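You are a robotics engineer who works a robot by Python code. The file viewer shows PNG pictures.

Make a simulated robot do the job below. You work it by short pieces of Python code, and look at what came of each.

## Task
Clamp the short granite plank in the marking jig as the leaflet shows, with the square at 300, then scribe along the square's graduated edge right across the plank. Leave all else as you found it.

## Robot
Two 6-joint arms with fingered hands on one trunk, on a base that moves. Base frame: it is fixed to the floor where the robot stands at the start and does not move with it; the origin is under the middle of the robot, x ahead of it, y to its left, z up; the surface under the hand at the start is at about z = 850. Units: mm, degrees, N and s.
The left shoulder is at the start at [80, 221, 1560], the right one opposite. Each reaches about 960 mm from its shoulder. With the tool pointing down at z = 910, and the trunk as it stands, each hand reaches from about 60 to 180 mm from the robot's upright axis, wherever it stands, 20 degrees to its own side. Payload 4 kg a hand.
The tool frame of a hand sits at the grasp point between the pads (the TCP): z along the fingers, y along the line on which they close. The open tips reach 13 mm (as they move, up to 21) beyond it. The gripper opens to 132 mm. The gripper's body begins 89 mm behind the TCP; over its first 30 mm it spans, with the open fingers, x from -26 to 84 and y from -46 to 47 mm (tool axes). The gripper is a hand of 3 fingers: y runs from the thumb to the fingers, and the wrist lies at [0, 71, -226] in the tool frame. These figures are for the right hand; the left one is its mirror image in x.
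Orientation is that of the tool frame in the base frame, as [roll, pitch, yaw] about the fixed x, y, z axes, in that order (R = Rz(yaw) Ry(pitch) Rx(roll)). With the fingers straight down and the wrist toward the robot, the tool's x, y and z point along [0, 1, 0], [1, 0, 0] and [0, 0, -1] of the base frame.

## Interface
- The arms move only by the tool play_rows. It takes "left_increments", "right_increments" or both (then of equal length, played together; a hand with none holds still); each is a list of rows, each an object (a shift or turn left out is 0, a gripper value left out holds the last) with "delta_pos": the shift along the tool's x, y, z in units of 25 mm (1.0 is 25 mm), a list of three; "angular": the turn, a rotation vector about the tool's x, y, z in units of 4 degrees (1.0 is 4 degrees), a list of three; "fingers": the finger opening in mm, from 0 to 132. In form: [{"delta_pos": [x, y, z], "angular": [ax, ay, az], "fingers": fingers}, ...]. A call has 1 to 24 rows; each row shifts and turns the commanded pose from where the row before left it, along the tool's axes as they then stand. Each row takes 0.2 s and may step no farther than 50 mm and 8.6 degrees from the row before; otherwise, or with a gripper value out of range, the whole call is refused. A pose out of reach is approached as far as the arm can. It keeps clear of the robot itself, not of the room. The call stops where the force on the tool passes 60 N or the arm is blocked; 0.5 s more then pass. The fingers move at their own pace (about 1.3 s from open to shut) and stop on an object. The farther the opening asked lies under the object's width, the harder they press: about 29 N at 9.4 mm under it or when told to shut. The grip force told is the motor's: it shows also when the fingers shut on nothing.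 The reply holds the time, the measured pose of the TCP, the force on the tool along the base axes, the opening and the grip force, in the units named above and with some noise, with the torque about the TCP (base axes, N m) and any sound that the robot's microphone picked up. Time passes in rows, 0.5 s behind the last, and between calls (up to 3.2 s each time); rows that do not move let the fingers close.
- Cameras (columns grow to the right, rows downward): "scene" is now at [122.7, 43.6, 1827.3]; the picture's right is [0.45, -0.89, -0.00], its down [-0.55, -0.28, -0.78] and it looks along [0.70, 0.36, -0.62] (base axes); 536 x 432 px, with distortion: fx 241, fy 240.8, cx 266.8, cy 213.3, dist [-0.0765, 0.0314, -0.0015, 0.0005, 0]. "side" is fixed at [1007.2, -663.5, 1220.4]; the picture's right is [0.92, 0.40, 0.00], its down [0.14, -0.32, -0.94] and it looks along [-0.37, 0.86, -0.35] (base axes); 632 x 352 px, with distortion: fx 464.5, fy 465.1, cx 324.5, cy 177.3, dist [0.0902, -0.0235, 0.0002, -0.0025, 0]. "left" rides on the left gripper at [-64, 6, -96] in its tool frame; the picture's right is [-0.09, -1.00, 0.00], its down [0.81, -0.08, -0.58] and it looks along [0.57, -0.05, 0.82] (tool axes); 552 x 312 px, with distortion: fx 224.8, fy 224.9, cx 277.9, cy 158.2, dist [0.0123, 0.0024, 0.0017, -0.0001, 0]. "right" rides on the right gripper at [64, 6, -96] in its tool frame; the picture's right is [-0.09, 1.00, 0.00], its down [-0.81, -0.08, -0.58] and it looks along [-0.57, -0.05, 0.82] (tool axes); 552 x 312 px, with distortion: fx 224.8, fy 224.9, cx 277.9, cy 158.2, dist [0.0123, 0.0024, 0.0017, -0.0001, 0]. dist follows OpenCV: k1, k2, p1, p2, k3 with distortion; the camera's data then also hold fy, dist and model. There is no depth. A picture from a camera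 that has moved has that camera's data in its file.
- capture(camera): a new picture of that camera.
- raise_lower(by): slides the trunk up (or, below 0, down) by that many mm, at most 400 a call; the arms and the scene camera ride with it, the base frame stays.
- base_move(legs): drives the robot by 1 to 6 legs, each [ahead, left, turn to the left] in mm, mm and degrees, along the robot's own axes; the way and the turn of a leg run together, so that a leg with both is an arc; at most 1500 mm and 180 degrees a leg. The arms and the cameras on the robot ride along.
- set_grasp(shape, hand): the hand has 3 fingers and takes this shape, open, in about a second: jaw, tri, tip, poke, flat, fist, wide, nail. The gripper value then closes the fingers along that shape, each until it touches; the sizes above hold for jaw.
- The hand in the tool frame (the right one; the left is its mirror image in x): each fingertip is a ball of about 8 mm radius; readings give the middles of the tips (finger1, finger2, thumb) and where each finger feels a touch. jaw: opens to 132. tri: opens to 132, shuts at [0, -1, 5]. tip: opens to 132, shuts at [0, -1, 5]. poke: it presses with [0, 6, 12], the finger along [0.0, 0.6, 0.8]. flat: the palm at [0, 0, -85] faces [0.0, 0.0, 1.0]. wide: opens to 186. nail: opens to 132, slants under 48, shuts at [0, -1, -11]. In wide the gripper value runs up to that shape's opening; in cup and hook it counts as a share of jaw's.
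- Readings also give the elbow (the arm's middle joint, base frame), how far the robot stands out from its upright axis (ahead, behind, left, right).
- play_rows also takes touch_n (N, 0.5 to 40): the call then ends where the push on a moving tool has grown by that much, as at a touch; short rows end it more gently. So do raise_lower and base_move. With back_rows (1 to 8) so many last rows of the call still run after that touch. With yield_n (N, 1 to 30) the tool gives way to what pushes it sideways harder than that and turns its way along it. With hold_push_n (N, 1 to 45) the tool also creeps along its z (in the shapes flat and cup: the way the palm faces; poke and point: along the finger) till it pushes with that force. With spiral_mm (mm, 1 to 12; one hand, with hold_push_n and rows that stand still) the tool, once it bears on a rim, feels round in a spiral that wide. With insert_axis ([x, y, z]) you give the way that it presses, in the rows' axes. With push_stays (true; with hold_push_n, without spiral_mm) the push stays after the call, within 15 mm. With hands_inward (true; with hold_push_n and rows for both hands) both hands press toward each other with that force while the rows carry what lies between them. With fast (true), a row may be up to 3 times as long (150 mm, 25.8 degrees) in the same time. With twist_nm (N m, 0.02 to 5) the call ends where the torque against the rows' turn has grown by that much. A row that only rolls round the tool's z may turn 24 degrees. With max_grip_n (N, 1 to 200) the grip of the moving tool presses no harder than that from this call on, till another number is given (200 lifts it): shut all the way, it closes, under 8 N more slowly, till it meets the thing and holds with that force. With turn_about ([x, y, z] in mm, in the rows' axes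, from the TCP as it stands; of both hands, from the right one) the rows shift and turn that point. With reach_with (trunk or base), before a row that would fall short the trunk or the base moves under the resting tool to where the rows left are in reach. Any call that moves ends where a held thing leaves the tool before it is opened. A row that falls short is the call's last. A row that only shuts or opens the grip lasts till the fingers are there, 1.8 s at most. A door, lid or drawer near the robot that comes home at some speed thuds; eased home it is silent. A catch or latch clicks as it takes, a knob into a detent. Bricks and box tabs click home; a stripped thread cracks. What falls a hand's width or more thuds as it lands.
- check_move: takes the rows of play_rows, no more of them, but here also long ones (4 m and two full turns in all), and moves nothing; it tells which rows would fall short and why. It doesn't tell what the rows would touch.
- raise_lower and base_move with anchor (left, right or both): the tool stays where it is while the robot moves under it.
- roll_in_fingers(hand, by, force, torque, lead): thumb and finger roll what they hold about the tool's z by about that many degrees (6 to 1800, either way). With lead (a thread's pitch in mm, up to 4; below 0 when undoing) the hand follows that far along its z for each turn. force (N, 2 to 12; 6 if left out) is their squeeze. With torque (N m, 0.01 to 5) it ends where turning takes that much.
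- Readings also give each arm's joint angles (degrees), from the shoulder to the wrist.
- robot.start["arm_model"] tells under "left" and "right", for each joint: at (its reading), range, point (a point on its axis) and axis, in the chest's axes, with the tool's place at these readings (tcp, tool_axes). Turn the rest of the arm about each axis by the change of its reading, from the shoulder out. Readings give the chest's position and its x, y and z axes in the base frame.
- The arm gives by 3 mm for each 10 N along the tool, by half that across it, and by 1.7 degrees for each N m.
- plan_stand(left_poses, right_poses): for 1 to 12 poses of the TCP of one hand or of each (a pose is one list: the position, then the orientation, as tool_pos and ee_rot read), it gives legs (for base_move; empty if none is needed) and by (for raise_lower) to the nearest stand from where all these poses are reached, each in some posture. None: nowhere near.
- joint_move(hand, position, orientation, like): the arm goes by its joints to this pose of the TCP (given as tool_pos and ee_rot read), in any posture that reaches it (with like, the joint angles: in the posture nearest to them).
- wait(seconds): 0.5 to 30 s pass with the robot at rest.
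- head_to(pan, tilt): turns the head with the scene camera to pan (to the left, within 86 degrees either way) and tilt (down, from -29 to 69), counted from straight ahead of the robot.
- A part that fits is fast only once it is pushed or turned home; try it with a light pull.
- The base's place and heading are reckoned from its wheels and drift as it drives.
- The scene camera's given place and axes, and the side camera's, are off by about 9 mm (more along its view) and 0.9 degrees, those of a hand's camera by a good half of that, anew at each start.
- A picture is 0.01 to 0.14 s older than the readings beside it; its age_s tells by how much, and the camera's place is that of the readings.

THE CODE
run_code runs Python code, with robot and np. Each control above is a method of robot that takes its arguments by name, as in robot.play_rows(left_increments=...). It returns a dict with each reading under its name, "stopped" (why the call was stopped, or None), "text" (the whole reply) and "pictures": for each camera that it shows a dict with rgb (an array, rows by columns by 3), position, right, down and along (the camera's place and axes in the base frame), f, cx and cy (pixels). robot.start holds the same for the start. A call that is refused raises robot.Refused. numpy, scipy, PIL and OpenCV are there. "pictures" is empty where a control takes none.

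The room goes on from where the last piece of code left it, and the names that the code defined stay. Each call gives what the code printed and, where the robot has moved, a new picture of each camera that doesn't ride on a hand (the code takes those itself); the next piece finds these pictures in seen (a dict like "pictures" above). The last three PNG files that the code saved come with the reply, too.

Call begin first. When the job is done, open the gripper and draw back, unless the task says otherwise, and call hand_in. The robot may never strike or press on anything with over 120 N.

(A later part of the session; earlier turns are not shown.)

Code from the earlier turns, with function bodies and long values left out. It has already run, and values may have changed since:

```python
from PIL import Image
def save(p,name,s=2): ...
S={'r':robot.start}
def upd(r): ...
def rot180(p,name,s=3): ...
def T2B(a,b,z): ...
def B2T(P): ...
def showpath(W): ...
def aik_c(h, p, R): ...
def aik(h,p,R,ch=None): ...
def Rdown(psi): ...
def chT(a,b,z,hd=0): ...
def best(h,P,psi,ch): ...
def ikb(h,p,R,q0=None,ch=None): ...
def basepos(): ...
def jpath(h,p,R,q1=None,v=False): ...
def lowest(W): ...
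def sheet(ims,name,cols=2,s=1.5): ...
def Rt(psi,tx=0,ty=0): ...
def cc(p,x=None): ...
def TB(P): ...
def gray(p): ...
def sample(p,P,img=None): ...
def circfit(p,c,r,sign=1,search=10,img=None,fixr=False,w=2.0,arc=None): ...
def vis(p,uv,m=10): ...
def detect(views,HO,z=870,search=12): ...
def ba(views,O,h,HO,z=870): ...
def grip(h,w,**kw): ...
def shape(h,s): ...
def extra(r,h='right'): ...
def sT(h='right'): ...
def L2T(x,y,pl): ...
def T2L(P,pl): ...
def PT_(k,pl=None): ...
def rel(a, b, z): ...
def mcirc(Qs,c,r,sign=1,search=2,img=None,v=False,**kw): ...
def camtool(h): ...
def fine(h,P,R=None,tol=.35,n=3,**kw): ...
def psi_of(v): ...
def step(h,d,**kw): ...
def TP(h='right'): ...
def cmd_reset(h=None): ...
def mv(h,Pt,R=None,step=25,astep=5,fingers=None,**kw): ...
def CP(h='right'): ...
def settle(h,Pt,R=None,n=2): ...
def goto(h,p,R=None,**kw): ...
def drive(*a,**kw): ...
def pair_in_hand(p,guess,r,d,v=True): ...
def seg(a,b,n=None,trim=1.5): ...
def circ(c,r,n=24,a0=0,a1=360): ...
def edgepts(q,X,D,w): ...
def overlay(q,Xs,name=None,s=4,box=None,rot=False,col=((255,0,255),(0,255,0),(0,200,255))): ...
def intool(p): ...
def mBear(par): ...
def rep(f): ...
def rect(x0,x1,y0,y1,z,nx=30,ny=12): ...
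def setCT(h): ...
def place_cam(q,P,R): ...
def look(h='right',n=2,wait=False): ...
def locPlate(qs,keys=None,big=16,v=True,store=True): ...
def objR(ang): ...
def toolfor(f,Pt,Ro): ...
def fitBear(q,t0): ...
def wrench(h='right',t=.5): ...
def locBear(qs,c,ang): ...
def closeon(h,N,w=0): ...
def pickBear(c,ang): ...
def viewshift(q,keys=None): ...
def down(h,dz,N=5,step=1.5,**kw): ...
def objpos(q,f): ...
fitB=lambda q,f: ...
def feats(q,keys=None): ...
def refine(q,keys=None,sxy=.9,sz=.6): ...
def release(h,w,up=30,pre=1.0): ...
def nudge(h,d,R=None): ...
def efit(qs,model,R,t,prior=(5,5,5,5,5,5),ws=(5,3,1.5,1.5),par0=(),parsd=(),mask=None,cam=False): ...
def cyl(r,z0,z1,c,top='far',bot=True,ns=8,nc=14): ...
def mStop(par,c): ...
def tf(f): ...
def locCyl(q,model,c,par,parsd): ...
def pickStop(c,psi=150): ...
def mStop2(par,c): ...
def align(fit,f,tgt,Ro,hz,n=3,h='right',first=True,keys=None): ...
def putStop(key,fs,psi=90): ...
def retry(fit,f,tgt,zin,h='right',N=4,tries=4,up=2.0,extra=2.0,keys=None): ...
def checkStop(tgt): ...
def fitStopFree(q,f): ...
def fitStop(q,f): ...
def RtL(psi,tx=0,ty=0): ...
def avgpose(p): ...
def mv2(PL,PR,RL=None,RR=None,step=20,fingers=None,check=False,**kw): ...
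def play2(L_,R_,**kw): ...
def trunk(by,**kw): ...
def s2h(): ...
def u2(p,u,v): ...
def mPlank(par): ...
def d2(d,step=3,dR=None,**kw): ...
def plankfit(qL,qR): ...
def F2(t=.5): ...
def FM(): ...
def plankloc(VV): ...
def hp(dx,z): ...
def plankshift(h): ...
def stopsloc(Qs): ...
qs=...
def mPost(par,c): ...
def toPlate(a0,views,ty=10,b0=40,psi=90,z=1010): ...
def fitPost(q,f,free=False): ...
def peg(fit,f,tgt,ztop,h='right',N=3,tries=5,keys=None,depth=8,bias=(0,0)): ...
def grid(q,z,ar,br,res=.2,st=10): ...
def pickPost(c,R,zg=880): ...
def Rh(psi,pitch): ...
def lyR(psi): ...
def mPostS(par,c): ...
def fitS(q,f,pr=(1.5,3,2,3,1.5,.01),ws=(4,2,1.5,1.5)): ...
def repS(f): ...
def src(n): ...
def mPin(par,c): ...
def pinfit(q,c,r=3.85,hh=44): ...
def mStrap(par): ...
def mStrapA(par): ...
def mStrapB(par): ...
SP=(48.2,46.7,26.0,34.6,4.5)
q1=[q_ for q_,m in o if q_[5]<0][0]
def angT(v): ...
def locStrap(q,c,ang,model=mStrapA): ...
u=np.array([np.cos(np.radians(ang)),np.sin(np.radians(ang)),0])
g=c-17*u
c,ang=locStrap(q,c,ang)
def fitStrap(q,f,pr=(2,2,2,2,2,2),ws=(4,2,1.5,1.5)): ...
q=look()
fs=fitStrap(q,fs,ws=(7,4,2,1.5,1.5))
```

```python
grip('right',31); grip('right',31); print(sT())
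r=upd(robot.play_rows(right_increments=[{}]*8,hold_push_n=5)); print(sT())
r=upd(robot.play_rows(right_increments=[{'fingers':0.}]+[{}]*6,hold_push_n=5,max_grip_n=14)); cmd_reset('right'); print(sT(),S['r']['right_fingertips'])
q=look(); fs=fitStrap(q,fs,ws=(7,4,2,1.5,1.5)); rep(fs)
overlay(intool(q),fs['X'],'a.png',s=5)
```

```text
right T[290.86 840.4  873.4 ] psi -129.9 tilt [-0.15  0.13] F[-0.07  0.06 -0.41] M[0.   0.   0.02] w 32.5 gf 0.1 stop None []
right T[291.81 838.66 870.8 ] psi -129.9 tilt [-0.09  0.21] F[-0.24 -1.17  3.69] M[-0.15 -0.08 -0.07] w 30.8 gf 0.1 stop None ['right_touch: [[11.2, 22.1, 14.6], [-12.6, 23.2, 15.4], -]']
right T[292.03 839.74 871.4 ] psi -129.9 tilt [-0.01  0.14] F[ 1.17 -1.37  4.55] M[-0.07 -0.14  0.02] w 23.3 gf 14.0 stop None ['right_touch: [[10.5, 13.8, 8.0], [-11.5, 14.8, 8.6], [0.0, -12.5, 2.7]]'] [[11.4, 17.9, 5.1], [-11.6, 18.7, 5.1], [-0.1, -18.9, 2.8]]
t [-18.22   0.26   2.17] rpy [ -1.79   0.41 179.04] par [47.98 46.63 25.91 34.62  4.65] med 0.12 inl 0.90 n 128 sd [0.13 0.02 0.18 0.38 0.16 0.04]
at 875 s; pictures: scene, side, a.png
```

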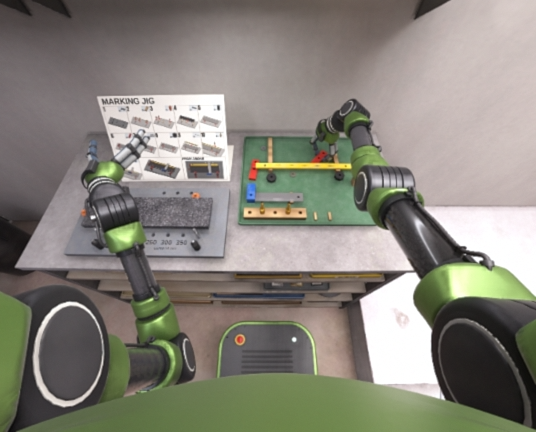

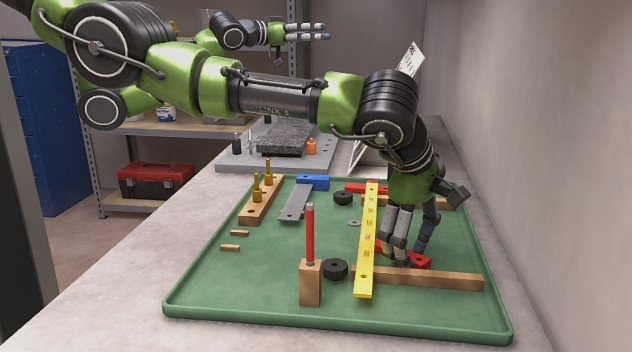

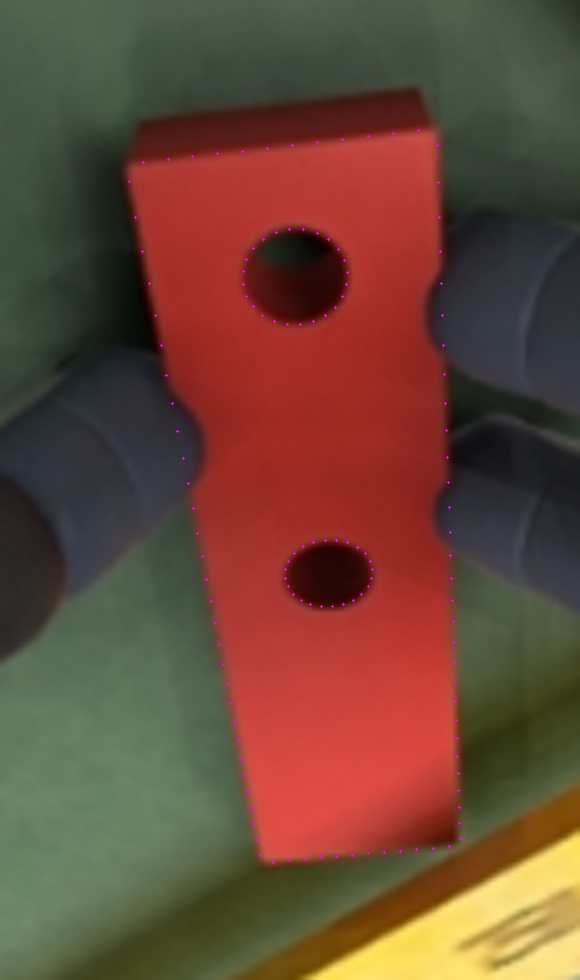

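```python
down('right',-4,N=0,step=1); print(sT())
q=look(); fs=fitStrap(q,fs); rep(fs)
r=mv('right',CP()+[-3,20,0],step=3,touch_n=3); print(sT())
down('right',-8,N=0,step=2)
for i in range(3):
    upd(robot.wait(seconds=3)); q=look(); fs=fitStrap(q,fs); rep(fs); print(sT())
overlay(intool(q),fs['X'],'a.png',s=5)
```

```text
right T[291.95 840.18 870.3 ] psi -129.9 tilt [-0.01  0.14] F[-0.47 -0.17  1.3 ] M[-0.01 -0.05  0.05] w 23.2 gf 13.9 stop None ['right_touch: [[10.4, 12.7, 5.9], [-12.3, 14.0, 6.2], [-0.1, -12.5, 3.1]]']
t [-18.19   0.2    2.22] rpy [ -1.93   0.26 179.08] par [47.96 46.63 25.91 34.62  4.66] med 0.13 inl 0.88 n 127 sd [0.13 0.02 0.18 0.4  0.16 0.04]
!! ['right hand out of reach, approached as far as the arm can: row 7 (row 7: the arm is stretched; short by 4.0 mm and 0.0 degrees)']
right T[289.32 854.2  874.8 ] psi -129.9 tilt [-0.17  0.27] F[ 0.32  0.74 -0.6 ] M[ 0.01 -0.    0.01] w 23.2 gf 13.8 stop None ['right_touch: [[11.3, 13.1, 5.5], [-11.9, 13.6, 5.4], [0.8, -12.6, 2.8]]', 'right hand out of reach, approached as far as the arm can: row 7 (row 7: the arm is stretched; short by 4.0 mm and 0.0 degrees)']
t [-18.18   0.16   2.36] rpy [ -1.15  -0.37 179.17] par [47.96 46.61 25.91 34.62  4.62] med 0.13 inl 0.95 n 127 sd [0.13 0.02 0.17 0.39 0.16 0.04]
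right T[289.91 853.72 883.5 ] psi -129.9 tilt [-0.15  0.13] F[ 0.01 -0.04 -0.8 ] M[ 0.02 -0.02 -0.01] w 23.2 gf 14.8 stop None ['right_touch: [[11.0, 13.2, 4.8], [-11.9, 13.1, 4.9], [-0.3, -12.1, 3.0]]']
t [-18.22  -0.47   2.44] rpy [  0.78  -0.47 179.06] par [47.95 46.61 25.91 34.62  4.63] med 0.12 inl 0.95 n 127 sd [0.13 0.02 0.18 0.38 0.16 0.04]
right T[289.91 853.72 883.5 ] psi -129.9 tilt [-0.15  0.13] F[ 0.24 -0.05 -0.57] M[-0.01 -0.03  0.03] w 23.2 gf 13.7 stop None ['right_touch: [[10.6, 12.2, 4.6], [-12.0, 12.2, 5.3], [0.1, -14.3, 4.6]]']
t [-18.15  -0.45   2.38] rpy [  0.91  -0.57 179.11] par [47.96 46.59 25.91 34.62  4.64] med 0.13 inl 0.95 n 126 sd [0.13 0.02 0.18 0.38 0.16 0.04]
right T[289.91 853.72 883.5 ] psi -129.9 tilt [-0.15  0.13] F[-0.05  0.05 -0.7 ] M[ 0.01 -0.03 -0.01] w 23.2 gf 14.0 stop None ['right_touch: [[10.6, 11.6, 5.6], [-11.9, 11.3, 5.6], [0.7, -13.8, 3.8]]']
at 888 s; pictures: scene, side, a.png
```

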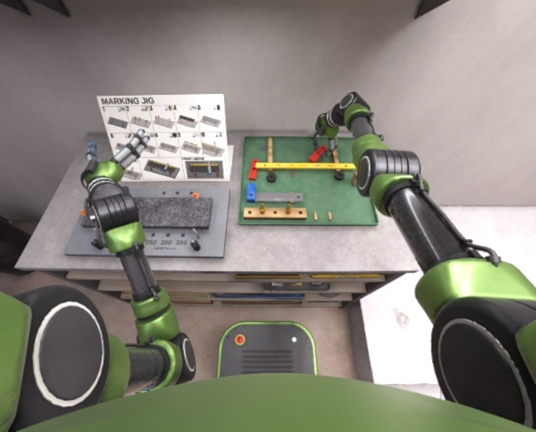

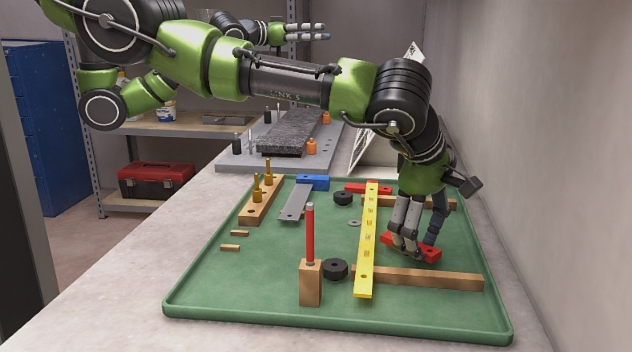

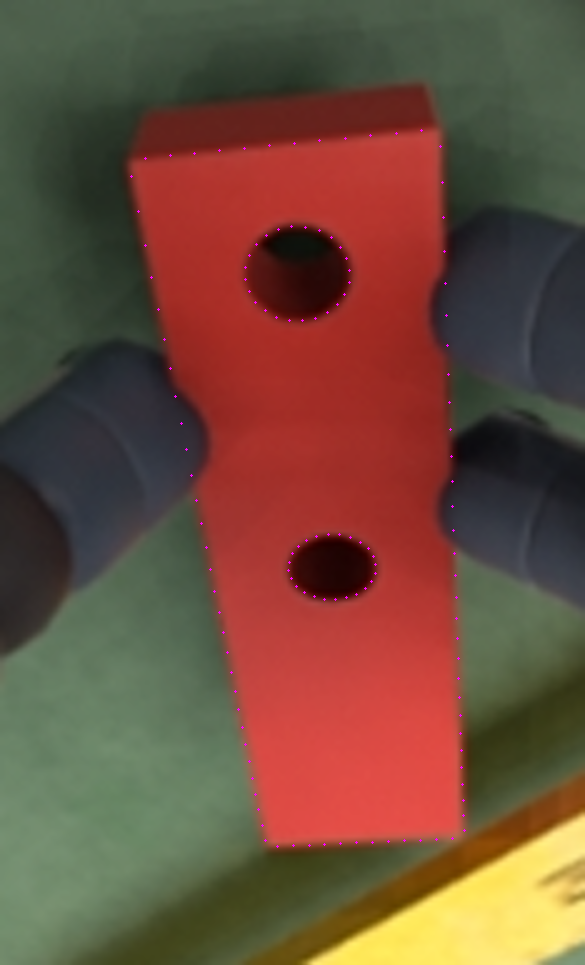

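```python
def chkS(f):
    q=look(); f=fitStrap(q,f); rep(f); print(sT())
    if not 22<S['r']['right_grip_width']<26.5 or f['t'][2]>4: raise Exception('grip')
    return f,q
mv('right',(285,845,930),step=12); fs,q=chkS(fs)
goto('right',T2B(240,640,960),Rdown(-125),zmin=895); fs,q=chkS(fs)
trunk(1540-S['r']['chest position'][2],anchor='right'); fs,q=chkS(fs)
print(S['r']['right_joint angles'])
o=aik('right',rel(230,530,985),Rdown(95)); print(o)
q1=[q_ for q_,m in o if q_[5]<0][0]
W=jpath('right',rel(230,530,985),Rdown(95),q1); print(lowest(W),len(W)); showpath(W[::3])
```

```text
t [-18.09  -0.48   2.39] rpy [  0.16  -0.77 179.17] par [47.94 46.56 25.92 34.62  4.64] med 0.13 inl 0.96 n 126 sd [0.13 0.02 0.18 0.39 0.16 0.04]
right T[286.84 840.55 933.  ] psi -129.8 tilt [-0.01  0.14] F[-0.07  0.12 -0.1 ] M[ 0.01 -0.   -0.01] w 23.2 gf 13.6 stop None ['right_touch: [[11.0, 11.6, 5.1], [-11.6, 12.0, 5.1], [0.3, -14.0, 3.7]]']
t [-17.96  -0.54   2.43] rpy [  0.43  -0.9  179.18] par [47.9  46.57 25.93 34.62  4.64] med 0.13 inl 0.97 n 126 sd [0.14 0.02 0.18 0.37 0.16 0.04]
right T[238.53 641.89 957.5 ] psi -125.2 tilt [ 0.08 -0.06] F[-0.09  0.76 -1.2 ] M[0.02 0.01 0.  ] w 23.2 gf 13.8 stop None ['right_touch: [[10.7, 12.1, 5.3], [-11.8, 12.0, 5.6], [0.1, -14.6, 4.1]]']
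trunk 1541.0 None ['right_touch: [[11.3, 13.2, 5.6], [-11.2, 13.5, 4.8], [0.7, -13.4, 2.9]]']
t [-18.     0.     2.27] rpy [ -0.8  -0.3 179.4] par [48.01 46.57 25.92 34.62  4.66] med 0.13 inl 0.88 n 127 sd [0.13 0.02 0.18 0.36 0.16 0.04]
right T[236.31 642.86 956.5 ] psi -125.2 tilt [-0.08  0.06] F[-0.34 -0.11 -1.6 ] M[ 0.02 -0.02 -0.01] w 23.8 gf 13.8 stop None ['right_touch: [[11.3, 13.2, 5.6], [-11.2, 13.5, 4.8], [0.7, -13.4, 2.9]]']
[-0.2, 13.5, 0.0, 82.6, 33.2, -73.1, 121.9]
[(array([ -7.73,  10.87,   0.  ,  90.41, 139.24, 100.41,  84.65]), 14.591581956817038), (array([  -7.73,   10.87,    0.  ,   90.41,  -40.76, -100.4 ,  -95.35]), 14.595548349700621)]
924.8801635457821 38
[236.31 642.86 956.5 ] [303.3  595.6  943.36] [169.28 690.14 943.64]
[290.1  677.88 964.26] [371.93 672.9  977.41] [216.63 691.1  927.92]
[306.05 711.03 988.21] [ 367.35  746.14 1031.82] [253.99 692.01 926.39]
[ 291.83  723.74 1002.67] [ 305.65  782.4  1059.77] [282.24 685.25 929.73]
[272.55 705.89 997.48] [ 234.29  764.06 1042.71] [309.03 666.38 934.23]
[272.48 658.8  983.25] [199.18 694.08 999.91] [341.67 635.36 943.81]
[299.81 593.47 982.37] [217.39 592.71 972.35] [381.26 596.02 966.46]
[299.81 593.47 982.37] [217.39 592.71 972.35] [381.26 596.02 966.46]
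at 896 s; pictures: scene, side
```

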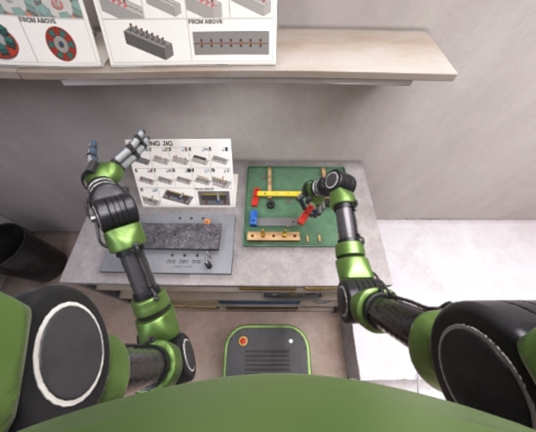

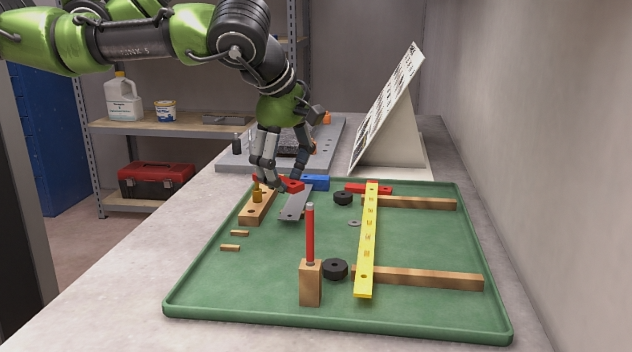

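```python
mv('right',(236,630,1005),step=15); fs,q=chkS(fs)
drive(-40,30); fs,q=chkS(fs)
o=aik('right',rel(250,530,1010),Rdown(95)); q1=[q_ for q_,m in o if q_[5]<0][0]
W=jpath('right',rel(250,530,1010),Rdown(95),q1); print(lowest(W),len(W)); showpath(W[::4])
goto('right',rel(250,530,1010),Rdown(95),q=q1,zmin=955); fs,q=chkS(fs); print(S['r']['right_joint angles'])
```

```text
t [-17.99   0.01   2.36] rpy [ -0.98  -0.54 179.29] par [48.04 46.59 25.91 34.62  4.65] med 0.13 inl 0.94 n 124 sd [0.13 0.02 0.19 0.37 0.17 0.04]
right T[ 239.41  629.74 1005.9 ] psi -125.2 tilt [0.06 0.08] F[-0.21 -0.36 -1.1 ] M[ 0.02 -0.04  0.03] w 23.7 gf 13.8 stop None ['right_touch: [[11.0, 13.5, 5.8], [-11.8, 13.4, 4.8], [0.3, -12.7, 3.1]]']
base [-41.7  28.2  -0.2] None []
t [-18.07   0.02   2.5 ] rpy [ -1.05  -0.45 179.26] par [48.02 46.63 25.91 34.62  4.66] med 0.13 inl 0.89 n 127 sd [0.13 0.02 0.19 0.38 0.16 0.04]
right T[ 121.06  607.64 1006.5 ] psi -125.2 tilt [ 0. -0.] F[-0.33  0.31 -1.3 ] M[-0.02 -0.03  0.01] w 23.7 gf 14.0 stop None ['right_touch: [[11.7, 13.2, 4.7], [-11.6, 13.0, 5.4], [-0.4, -12.9, 3.5]]']
969.3777281464618 38
[ 121.06  607.64 1006.5 ] [188.07 560.37 993.5 ] [ 54.06 654.91 993.5 ]
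[ 164.7   633.3  1006.33] [ 244.99  612.37 1009.28] [ 90.95 659.71 978.82]
[ 192.46  660.28 1018.35] [ 271.41  667.19 1043.09] [123.46 664.6  972.38]
[ 202.24  683.08 1033.56] [ 264.21  715.06 1078.62] [150.18 667.38 970.82]
[ 197.32  696.72 1043.85] [ 229.86  747.13 1101.22] [171.84 666.01 971.04]
[ 184.87  697.54 1044.54] [ 181.87  756.91 1102.5 ] [190.69 658.99 971.24]
[ 173.5   683.77 1035.67] [ 136.26  741.28 1082.56] [209.58 645.56 971.39]
[ 170.56  655.88 1021.73] [ 106.75  701.13 1049.55] [230.84 625.88 973.16]
[ 179.97  616.53 1010.02] [ 100.99  641.25 1016.71] [255.5  601.   979.24]
[ 201.45  570.23 1008.18] [119.04 569.65 998.08] [282.92 572.7  992.37]
[ 201.45  570.23 1008.18] [119.04 569.65 998.08] [282.92 572.7  992.37]
t [-17.95  -0.45   2.46] rpy [ -0.04  -0.42 179.14] par [47.93 46.53 25.94 34.62  4.63] med 0.13 inl 0.96 n 125 sd [0.13 0.02 0.18 0.38 0.17 0.04]
right T[ 206.06  556.91 1006.7 ] psi 94.8 tilt [0.29 0.12] F[-0.13  0.98 -1.7 ] M[-0.03  0.02  0.  ] w 22.5 gf 14.3 stop None ['right_touch: [[10.9, 12.2, 4.6], [-12.5, 12.3, 5.4], [0.6, -13.8, 3.2]]']
[-5.7, 10.0, 0.0, 95.6, -41.4, -102.2, -99.6]
at 908 s; pictures: scene, side
```

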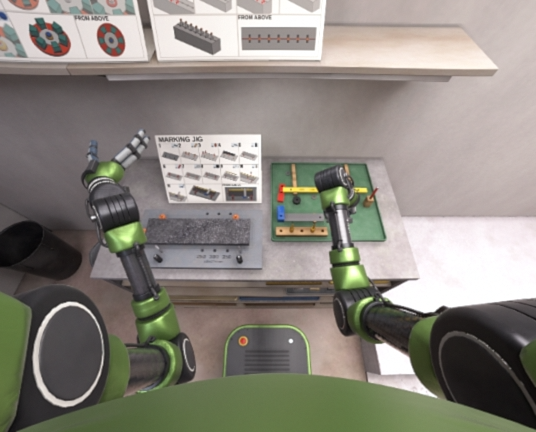

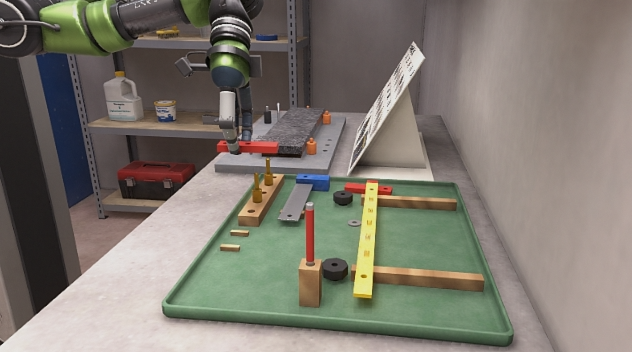

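```python
drive(-440,-45); fs,q=chkS(fs)
qs=[]
for a,b in [(-240,490),(-160,470)]:
    goto('right',T2B(a,b,990),Rt(90,0,8),zmin=960); qs.append(look(wait=True))
locPlate(qs); fs,q=chkS(fs)
rot180(qs[0],'a.png',2); rot180(qs[1],'b.png',2)
```

```text
base [-438.7  -49.8    0.7] None []
t [-18.21  -0.4    3.33] rpy [ -1.28  -1.48 179.03] par [47.82 46.57 25.96 34.62  4.67] med 0.14 inl 0.90 n 125 sd [0.15 0.03 0.2  0.42 0.18 0.05]
right T[-193.43  483.55 1008.4 ] psi 95.1 tilt [0.29 0.13] F[ 0.45  0.81 -0.8 ] M[ 0.02  0.02 -0.05] w 21.8 gf 13.8 stop None ['right_touch: [[11.1, 12.7, 4.7], [-11.8, 13.3, 4.7], [0.5, -13.9, 4.5]]']
Traceback (most recent call last):
  File "code137", line 1, in <module>
    drive(-440,-45); fs,q=chkS(fs)
                          ~~~~^^^^
  File "code135", line 3, in chkS
    if not 22<S['r']['right_grip_width']<26.5 or f['t'][2]>4: raise Exception('grip')
                                                              ^^^^^^^^^^^^^^^^^^^^^^^
Exception: grip
at 911 s; pictures: scene, side
```

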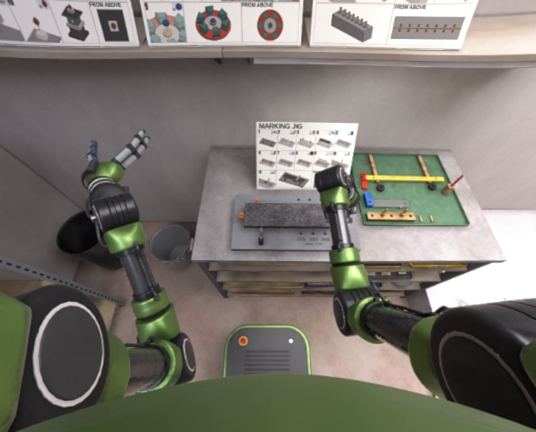

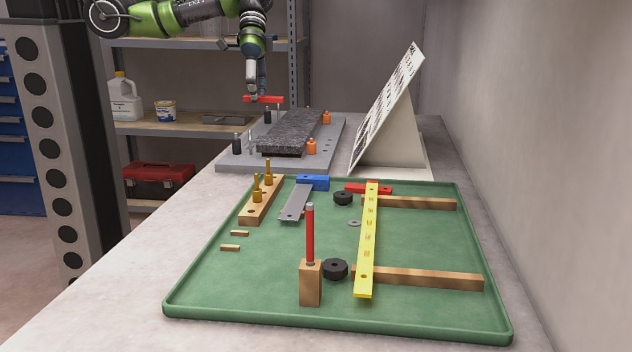

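```python
mv('right',(-215,520,932),Rdown(90),step=20)
for i in range(2):
    q=look(wait=True); fs=fitStrap(q,fs); rep(fs); print(sT(),S['r']['right_fingertips'])
locPlate([q]); rot180(q,'a.png',2); overlay(intool(q),fs['X'],'b.png',s=5)
```

```text
t [-18.11  -0.47   3.35] rpy [ -1.11  -1.82 179.15] par [47.83 46.59 25.94 34.62  4.65] med 0.12 inl 0.92 n 124 sd [0.13 0.02 0.18 0.35 0.16 0.04]
right T[-213.07  520.76  933.7 ] psi 90.1 tilt [ 0.  -0.1] F[ 0.01 -0.36 -1.06] M[-0.02 -0.    0.01] w 21.8 gf 13.8 stop None ['right_touch: [[11.0, 11.9, 4.7], [-11.7, 12.0, 4.6], [0.4, -14.5, 3.2]]'] [[11.4, 17.9, 5.1], [-11.2, 18.1, 4.9], [0.9, -19.8, 4.3]]
t [-18.11  -0.47   3.33] rpy [ -1.19  -1.82 179.13] par [47.82 46.59 25.94 34.62  4.67] med 0.12 inl 0.95 n 126 sd [0.14 0.02 0.18 0.35 0.16 0.04]
right T[-213.1   520.66  933.9 ] psi 90.1 tilt [ 0.  -0.1] F[-0.26 -0.11 -1.07] M[0.03 0.   0.01] w 21.8 gf 13.9 stop None ['right_touch: [[11.0, 12.0, 4.2], [-11.8, 11.6, 4.9], [0.0, -14.0, 3.7]]'] [[11.4, 17.9, 5.1], [-11.2, 18.1, 4.9], [0.9, -19.8, 4.3]]
 view 0 ['f250', 'f300', 'f350', 'sR'] mean [-0.02  0.  ] sd [0.22 0.03]
plate [-536.26  553.78    0.01] change [ 0.37 -1.68  0.17]
at 914 s; pictures: scene, side, a.png, b.png
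```

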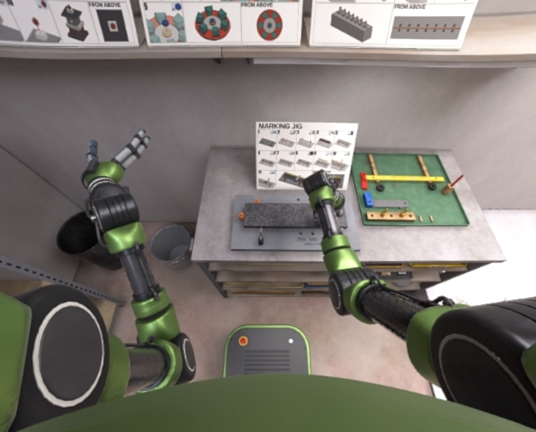

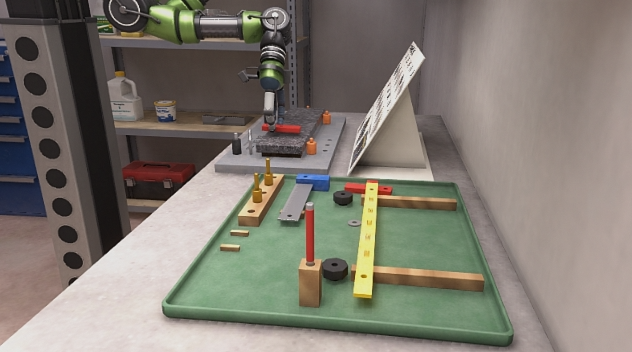

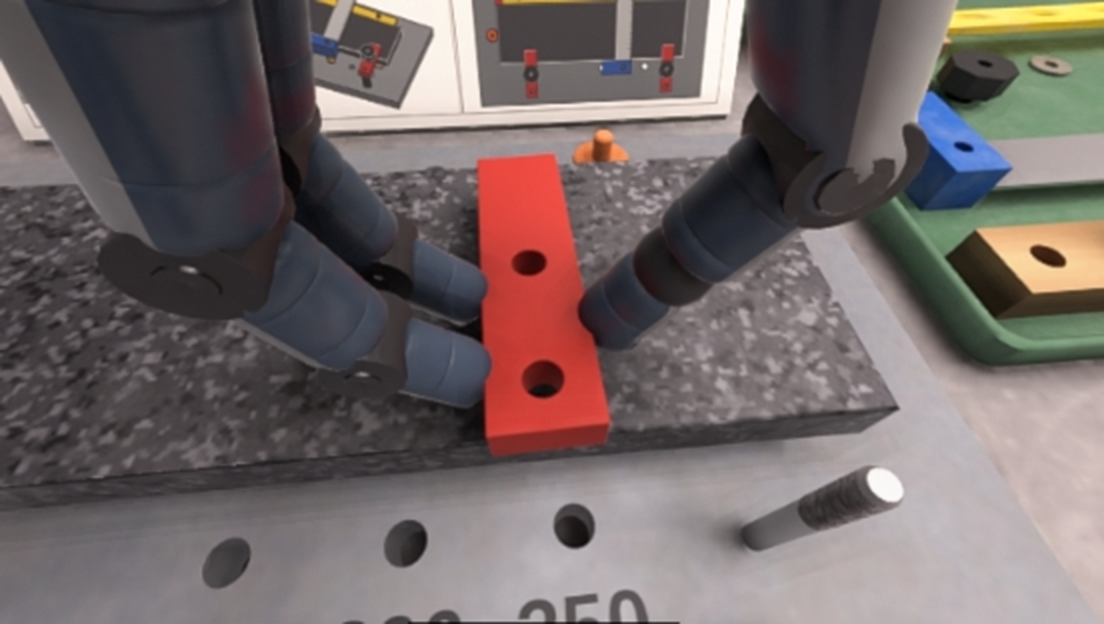

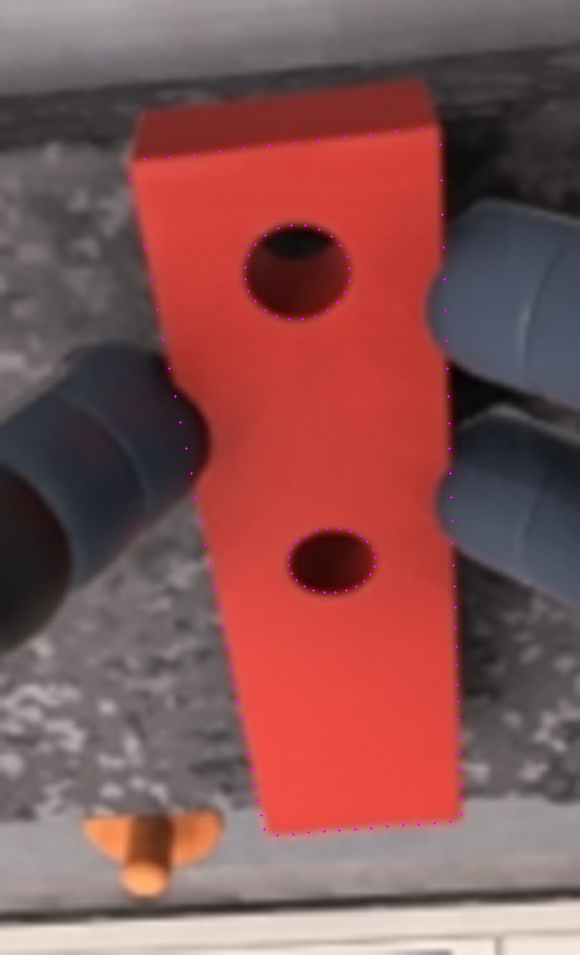

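```python
HK=['f250','f300','f350','b250','b300','b350']
tg=PT_((385,-78,920)); Ro=objR(90+S['pl'][2]); print(tg)
mv('right',(-215,520,960),step=12)
Pt,R=toolfor(fs,tg,Ro); mv('right',Pt+[0,0,36],R,step=15)
fs,q=align(fitStrap,fs,tg,Ro,30,n=3,keys=HK); rep(fs); print(sT())
q=look(); q,ks=refine(q,HK); fs=fitStrap(q,fs); print(objpos(q,fs)-tg)
pp=locCyl(q,lambda par,c:cyl(par[0],0,par[1],c,None,True,ns=14,nc=14),PT_((385,-112.6,872)),(10.97,36.),(.05,.01)); print(PT_((385,-112.6,872)))
overlay(q,[pp['X'],fs['X']@q['tR'].T+q['tp']],'b.png',s=4,rot=True); rot180(q,'a.png',2)
```

```text
[-151.25  475.84  920.  ]
  err [-1.25  0.44 29.12] ang [0.18 0.4  0.09] ['f250', 'f300']
  err [ 0.54  0.29 30.54] ang [0.13 0.03 0.02] ['f250', 'f300']
  err [ 0.47  0.19 30.45] ang [0.09 0.07 0.04] ['f250', 'f300']
t [-18.28  -0.51   3.45] rpy [ -0.54  -1.61 179.19] par [47.97 46.59 25.93 34.62  4.66] med 0.14 inl 0.89 n 124 sd [0.15 0.03 0.19 0.43 0.17 0.04]
right T[-151.05  456.92  952.9 ] psi 89.2 tilt [-0.78  1.71] F[-0.15 -0.16 -1.5 ] M[-0.01 -0.01  0.  ] w 21.8 gf 13.5 stop None ['right_touch: [[11.0, 12.2, 5.1], [-11.0, 11.3, 5.0], [-0.2, -14.3, 4.0]]']
[ 0.47  0.23 30.38]
cyl [-151.17  440.96  871.96] [10.95 36.  ] 0.12 1.0
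[-151.24  441.24  872.  ]
at 918 s; pictures: scene, side, b.png, a.png
```

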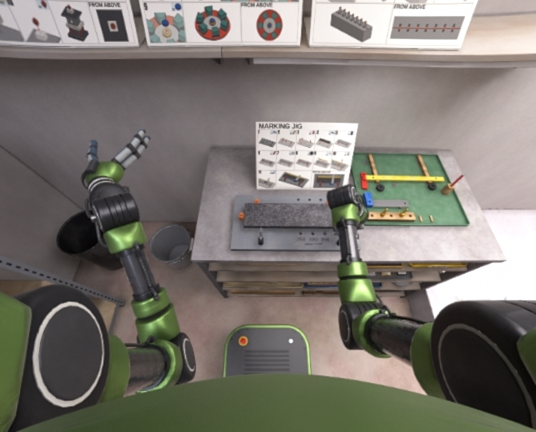

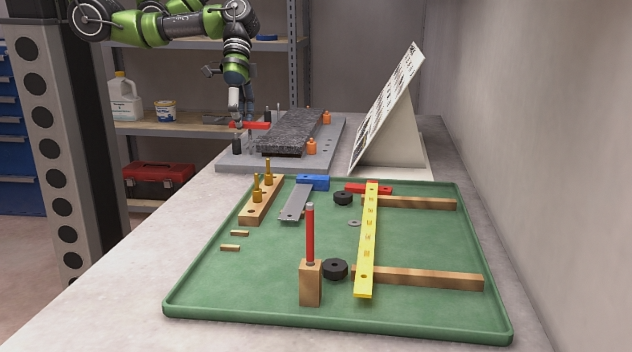

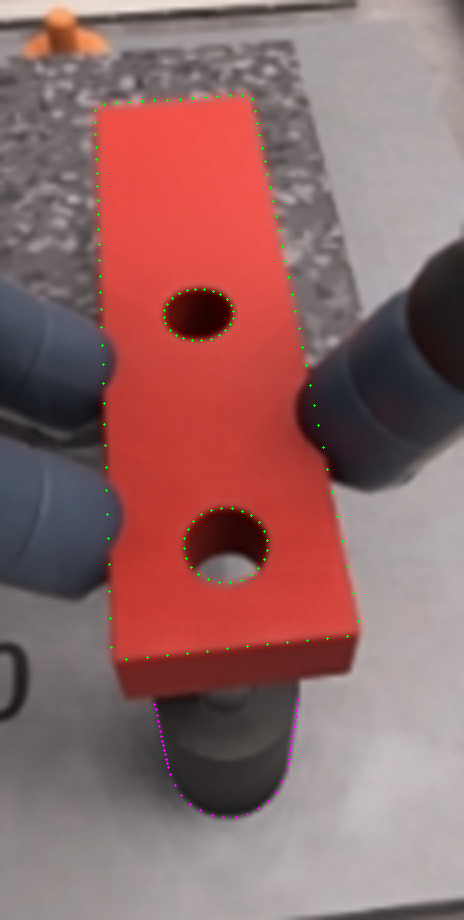

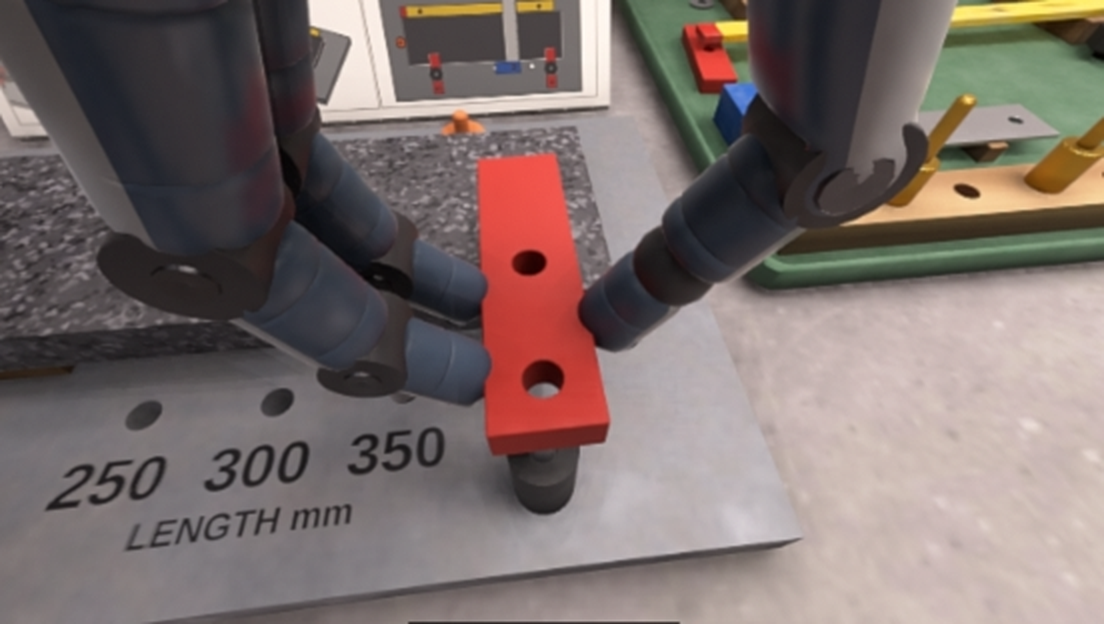

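```python
r=down('right',12,N=2.5,step=1); print(sT())
q=look(); q,ks=refine(q,HK); fs=fitStrap(q,fs); print(objpos(q,fs)-tg); rep(fs)
if not r['stopped']:
    r=down('right',22,N=3,step=1); print(sT())
    q=look(); q,ks=refine(q,HK); fs=fitStrap(q,fs); print(objpos(q,fs)-tg); rep(fs)
rot180(q,'a.png',2)
```

```text
right T[-153.07  456.78  940.3 ] psi 89.2 tilt [-0.78  1.71] F[ 0.63  0.02 -0.4 ] M[-0.02  0.04 -0.02] w 22.6 gf 14.4 stop None ['right_touch: [[11.2, 11.9, 5.0], [-12.6, 11.5, 4.7], [0.3, -13.5, 4.1]]']
[ 0.54 -0.15 17.82]
t [-18.33  -0.64   3.11] rpy [ -1.1   -0.73 179.43] par [47.96 46.62 25.94 34.61  4.65] med 0.12 inl 0.90 n 125 sd [0.15 0.02 0.18 0.37 0.18 0.04]
right T[-151.39  457.54  920.8 ] psi 89.2 tilt [-0.78  1.71] F[ 0.05 -0.54 -0.7 ] M[-0.05  0.02  0.04] w 22.4 gf 13.6 stop stopped in row 21 (right hand): the force on the tool changed by as much as was asked; the commanded pose now lies on the row's line, as far along as the tool got ['right_touch: [[11.3, 12.8, 4.8], [-11.5, 11.7, 5.2], [0.0, -13.5, 3.6]]', "stopped in row 21 (right hand): the force on the tool changed by as much as was asked; the commanded pose now lies on the row's line, as far along as the tool got"]
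[ 0.39  0.98 -1.47]
t [-18.41  -0.74   3.6 ] rpy [ -0.9   -1.02 179.28] par [48.02 46.52 25.97 34.61  4.68] med 0.14 inl 0.82 n 124 sd [0.14 0.02 0.18 0.38 0.16 0.04]
at 926 s; pictures: scene, side, a.png
```

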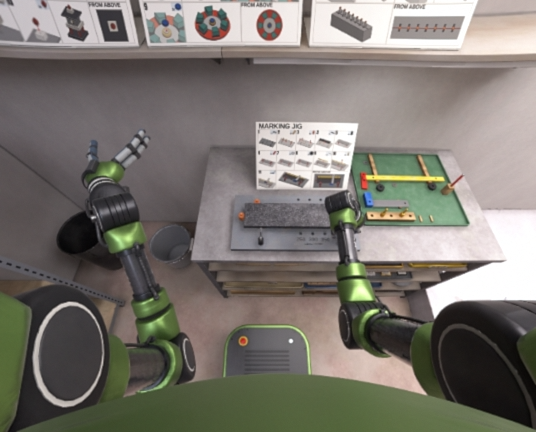

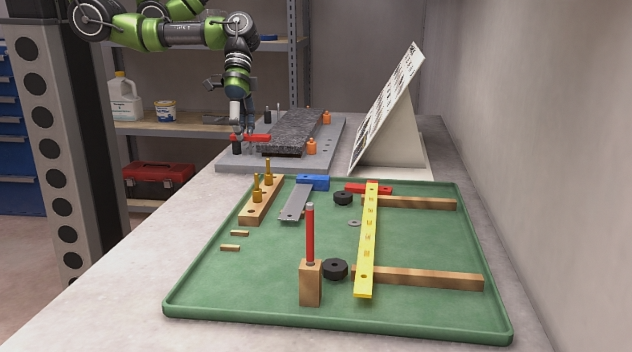

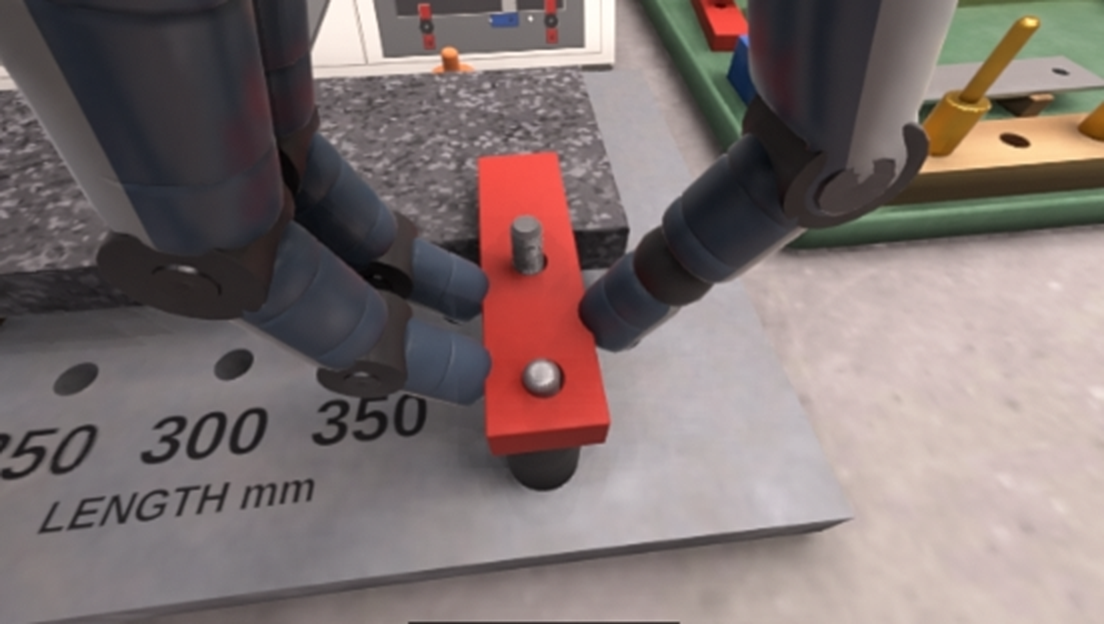

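```python
release('right',42,up=35,pre=0); print(sT())
q=look(wait=True); q,ks=refine(q,HK); rot180(q,'a.png',2)
mv('right',(-215,470,985),Rt(90,0,8)); q2=look(wait=True); q2,ks2=refine(q2,HK); print(ks,ks2)
f=efit([q,q2],mStrap,Ro,T2B(*tg),prior=(2,2,2,1,1,1),par0=SP,parsd=(.2,.1,.05,.02,.1),ws=(4,2,1.5,1.5)); print(tf(f),T2L(tf(f),S['pl']),f['par'],f['med'],f['inl'],B2T(f['R'][:,2]))
rot180(q2,'b.png',2)
```

```text
right T[-150.58  457.09  956.9 ] psi 89.2 tilt [-0.67  1.91] F[ 1.16 -0.66 -0.4 ] M[-0.01 -0.01 -0.01] w 41.8 gf 0.0 stop None []
['f250', 'f300'] ['f250', 'f300', 'f350', 'b250', 'b300', 'b350']
[-150.74  476.35  919.34] [385.51 -77.49] [48.08 46.54 25.94 34.62  4.7 ] 0.14724963748580833 0.7625 [ 0.02 -0.01  1.  ]
at 931 s; pictures: scene, side, a.png, b.png
```

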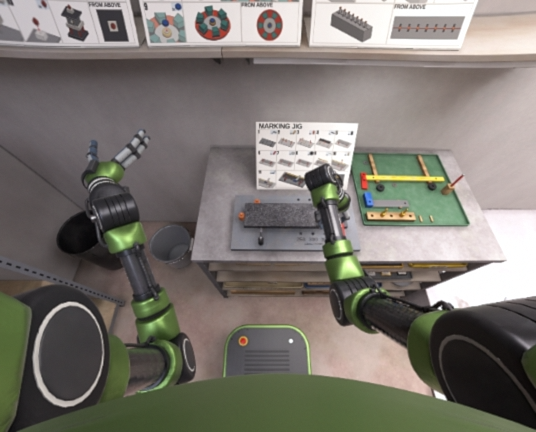

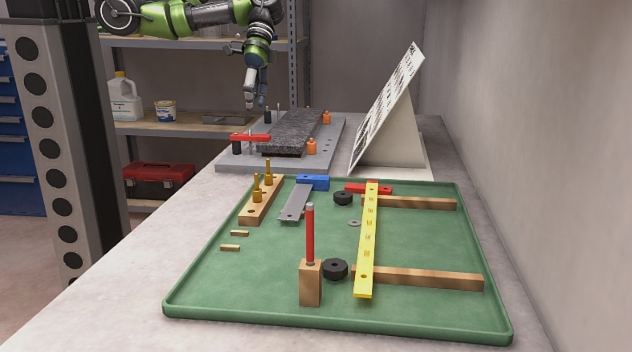

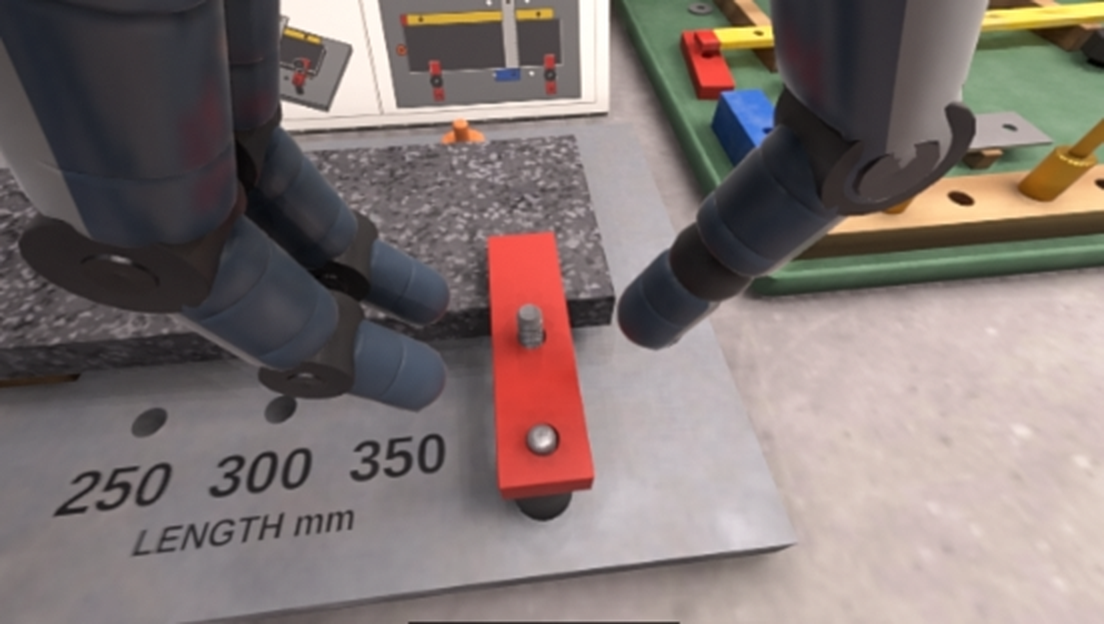

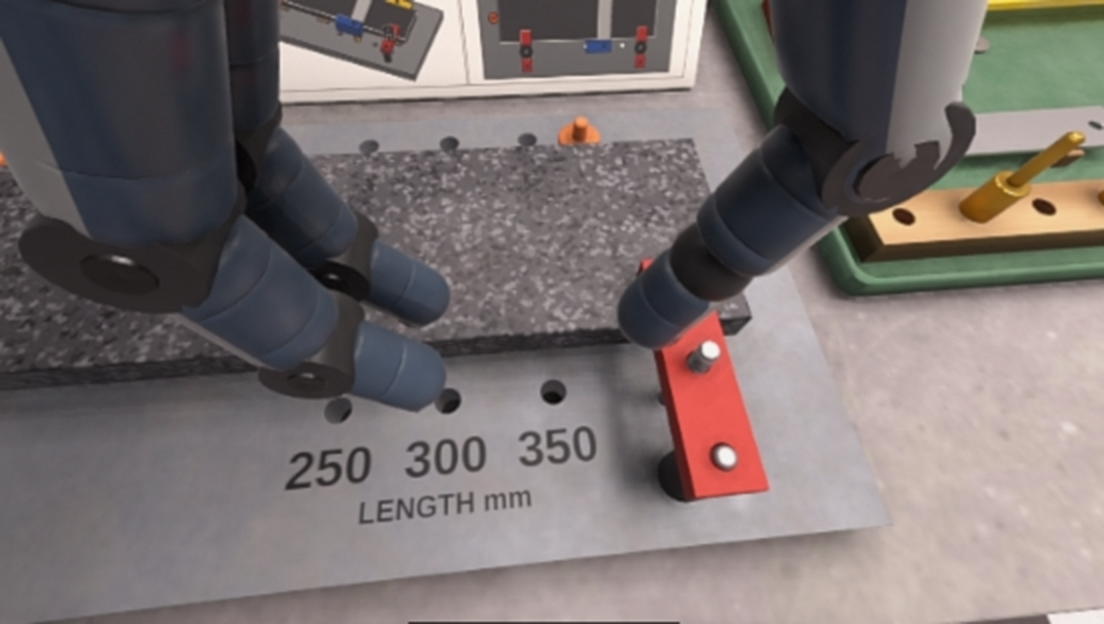

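```python
S['free']=HK+['sL','qL','sR']
for a0 in (-230,-190,-150):
  for cz in (1480,1420):
    out=[]
    for P,psi in [((216,774,881),180),((261,810,900),180),((22,770,871),-97.7),((22,770,940),-97.7)]:
        o=[(q_,m) for q_,m in aik('right',T2B(*P),Rdown(psi),chT(a0,52,cz)) if q_[5]<0]
        out.append((np.round(o[0][0])[3:].tolist(),round(o[0][1])) if o else None)
    print(a0,cz,out)
```

```text
-230 1480 [None, None, None, ([26.0, 41.0, -81.0, 81.0], 12)]
-230 1420 [([43.0, 18.0, -49.0, 151.0], 21), None, ([20.0, 41.0, -78.0, 78.0], 6), ([45.0, 40.0, -92.0, 90.0], 23)]
-190 1480 [([30.0, 19.0, -37.0, 151.0], 16), None, None, ([31.0, 41.0, -81.0, 85.0], 17)]
-190 1420 [([50.0, 15.0, -51.0, 157.0], 15), ([22.0, 20.0, -41.0, 149.0], 8), ([27.0, 41.0, -79.0, 83.0], 13), ([48.0, 40.0, -91.0, 94.0], 24)]
-150 1480 [([38.0, 14.0, -39.0, 158.0], 14), None, None, ([33.0, 41.0, -80.0, 89.0], 19)]
-150 1420 [([54.0, 11.0, -52.0, 162.0], 10), ([35.0, 15.0, -46.0, 156.0], 16), ([30.0, 41.0, -78.0, 87.0], 16), ([49.0, 40.0, -89.0, 97.0], 26)]
at 931 s; pictures: none, as the robot has not moved
```

```python
def qdown(P,R,h='right'):
    o=[(q_,m) for q_,m in aik(h,P,R) if q_[5]<0]; return o[0][0]
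goto('right',rel(300,520,1030),Rdown(95),zmin=960)
drive(-170,52)
P=rel(300,560,1040); R=Rdown(-140); q1=qdown(P,R); W=jpath('right',P,R,q1); print(lowest(W)); showpath(W[::5])
goto('right',P,R,q=q1,zmin=980)
goto('right',T2B(200,690,990),Rdown(-165),zmin=955)
trunk(1400-S['r']['chest position'][2],anchor='right'); print(sT())
grip('right',60)
goto('right',T2B(200,774,985),Rdown(180),zmin=950); rv1=look(n=3,wait=True); print(sT(),S['r']['right_joint angles'])
save(rv1,'a.png')
Image.fromarray(grid(rv1,881,(-20,440),(700,900),.35)).save('b.png')
```

```text
base [-170.3   56.6    0. ] None []
995.502312397723
[ 130.32  573.4  1026.6 ] [  48.48  567.06 1014.17] [ 211.99  579.64 1013.03]
[ 116.01  632.39 1030.11] [  38.02  660.07 1036.71] [191.01 614.21 999.5 ]
[ 122.53  679.61 1049.23] [  67.24  731.97 1082.31] [176.07 644.25 996.55]
[ 147.31  705.52 1068.88] [ 130.69  765.73 1123.58] [166.93 665.92 998.6 ]
[ 178.32  707.03 1076.34] [ 205.96  755.95 1137.45] [ 159.61  677.87 1000.89]
[ 198.69  688.2  1067.54] [ 262.06  710.12 1116.51] [ 148.23  681.55 1001.95]
[ 194.3   658.56 1049.52] [ 272.78  645.51 1073.26] [ 128.02  680.5  1004.6 ]
[ 160.77  629.56 1037.44] [ 229.38  582.89 1035.  ] [  98.07  679.01 1014.71]
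[ 160.77  629.56 1037.44] [ 229.38  582.89 1035.  ] [  98.07  679.01 1014.71]
trunk 1402.2 None []
right T[200.63 693.16 989.1 ] psi -164.9 tilt [-0.14 -0.25] F[-0.51  0.05 -0.1 ] M[-0.01  0.02 -0.02] w 42.2 gf 0.0 stop None []
right T[199.37 774.47 985.  ] psi -179.9 tilt [0.2 0.2] F[ 0.23 -0.01  0.03] M[ 0.01 -0.    0.  ] w 59.4 gf 0.1 stop None [] [14.7, 36.1, 0.0, 75.3, 10.1, -72.3, 165.3]
at 950 s; pictures: scene, side, a.png, b.png
```

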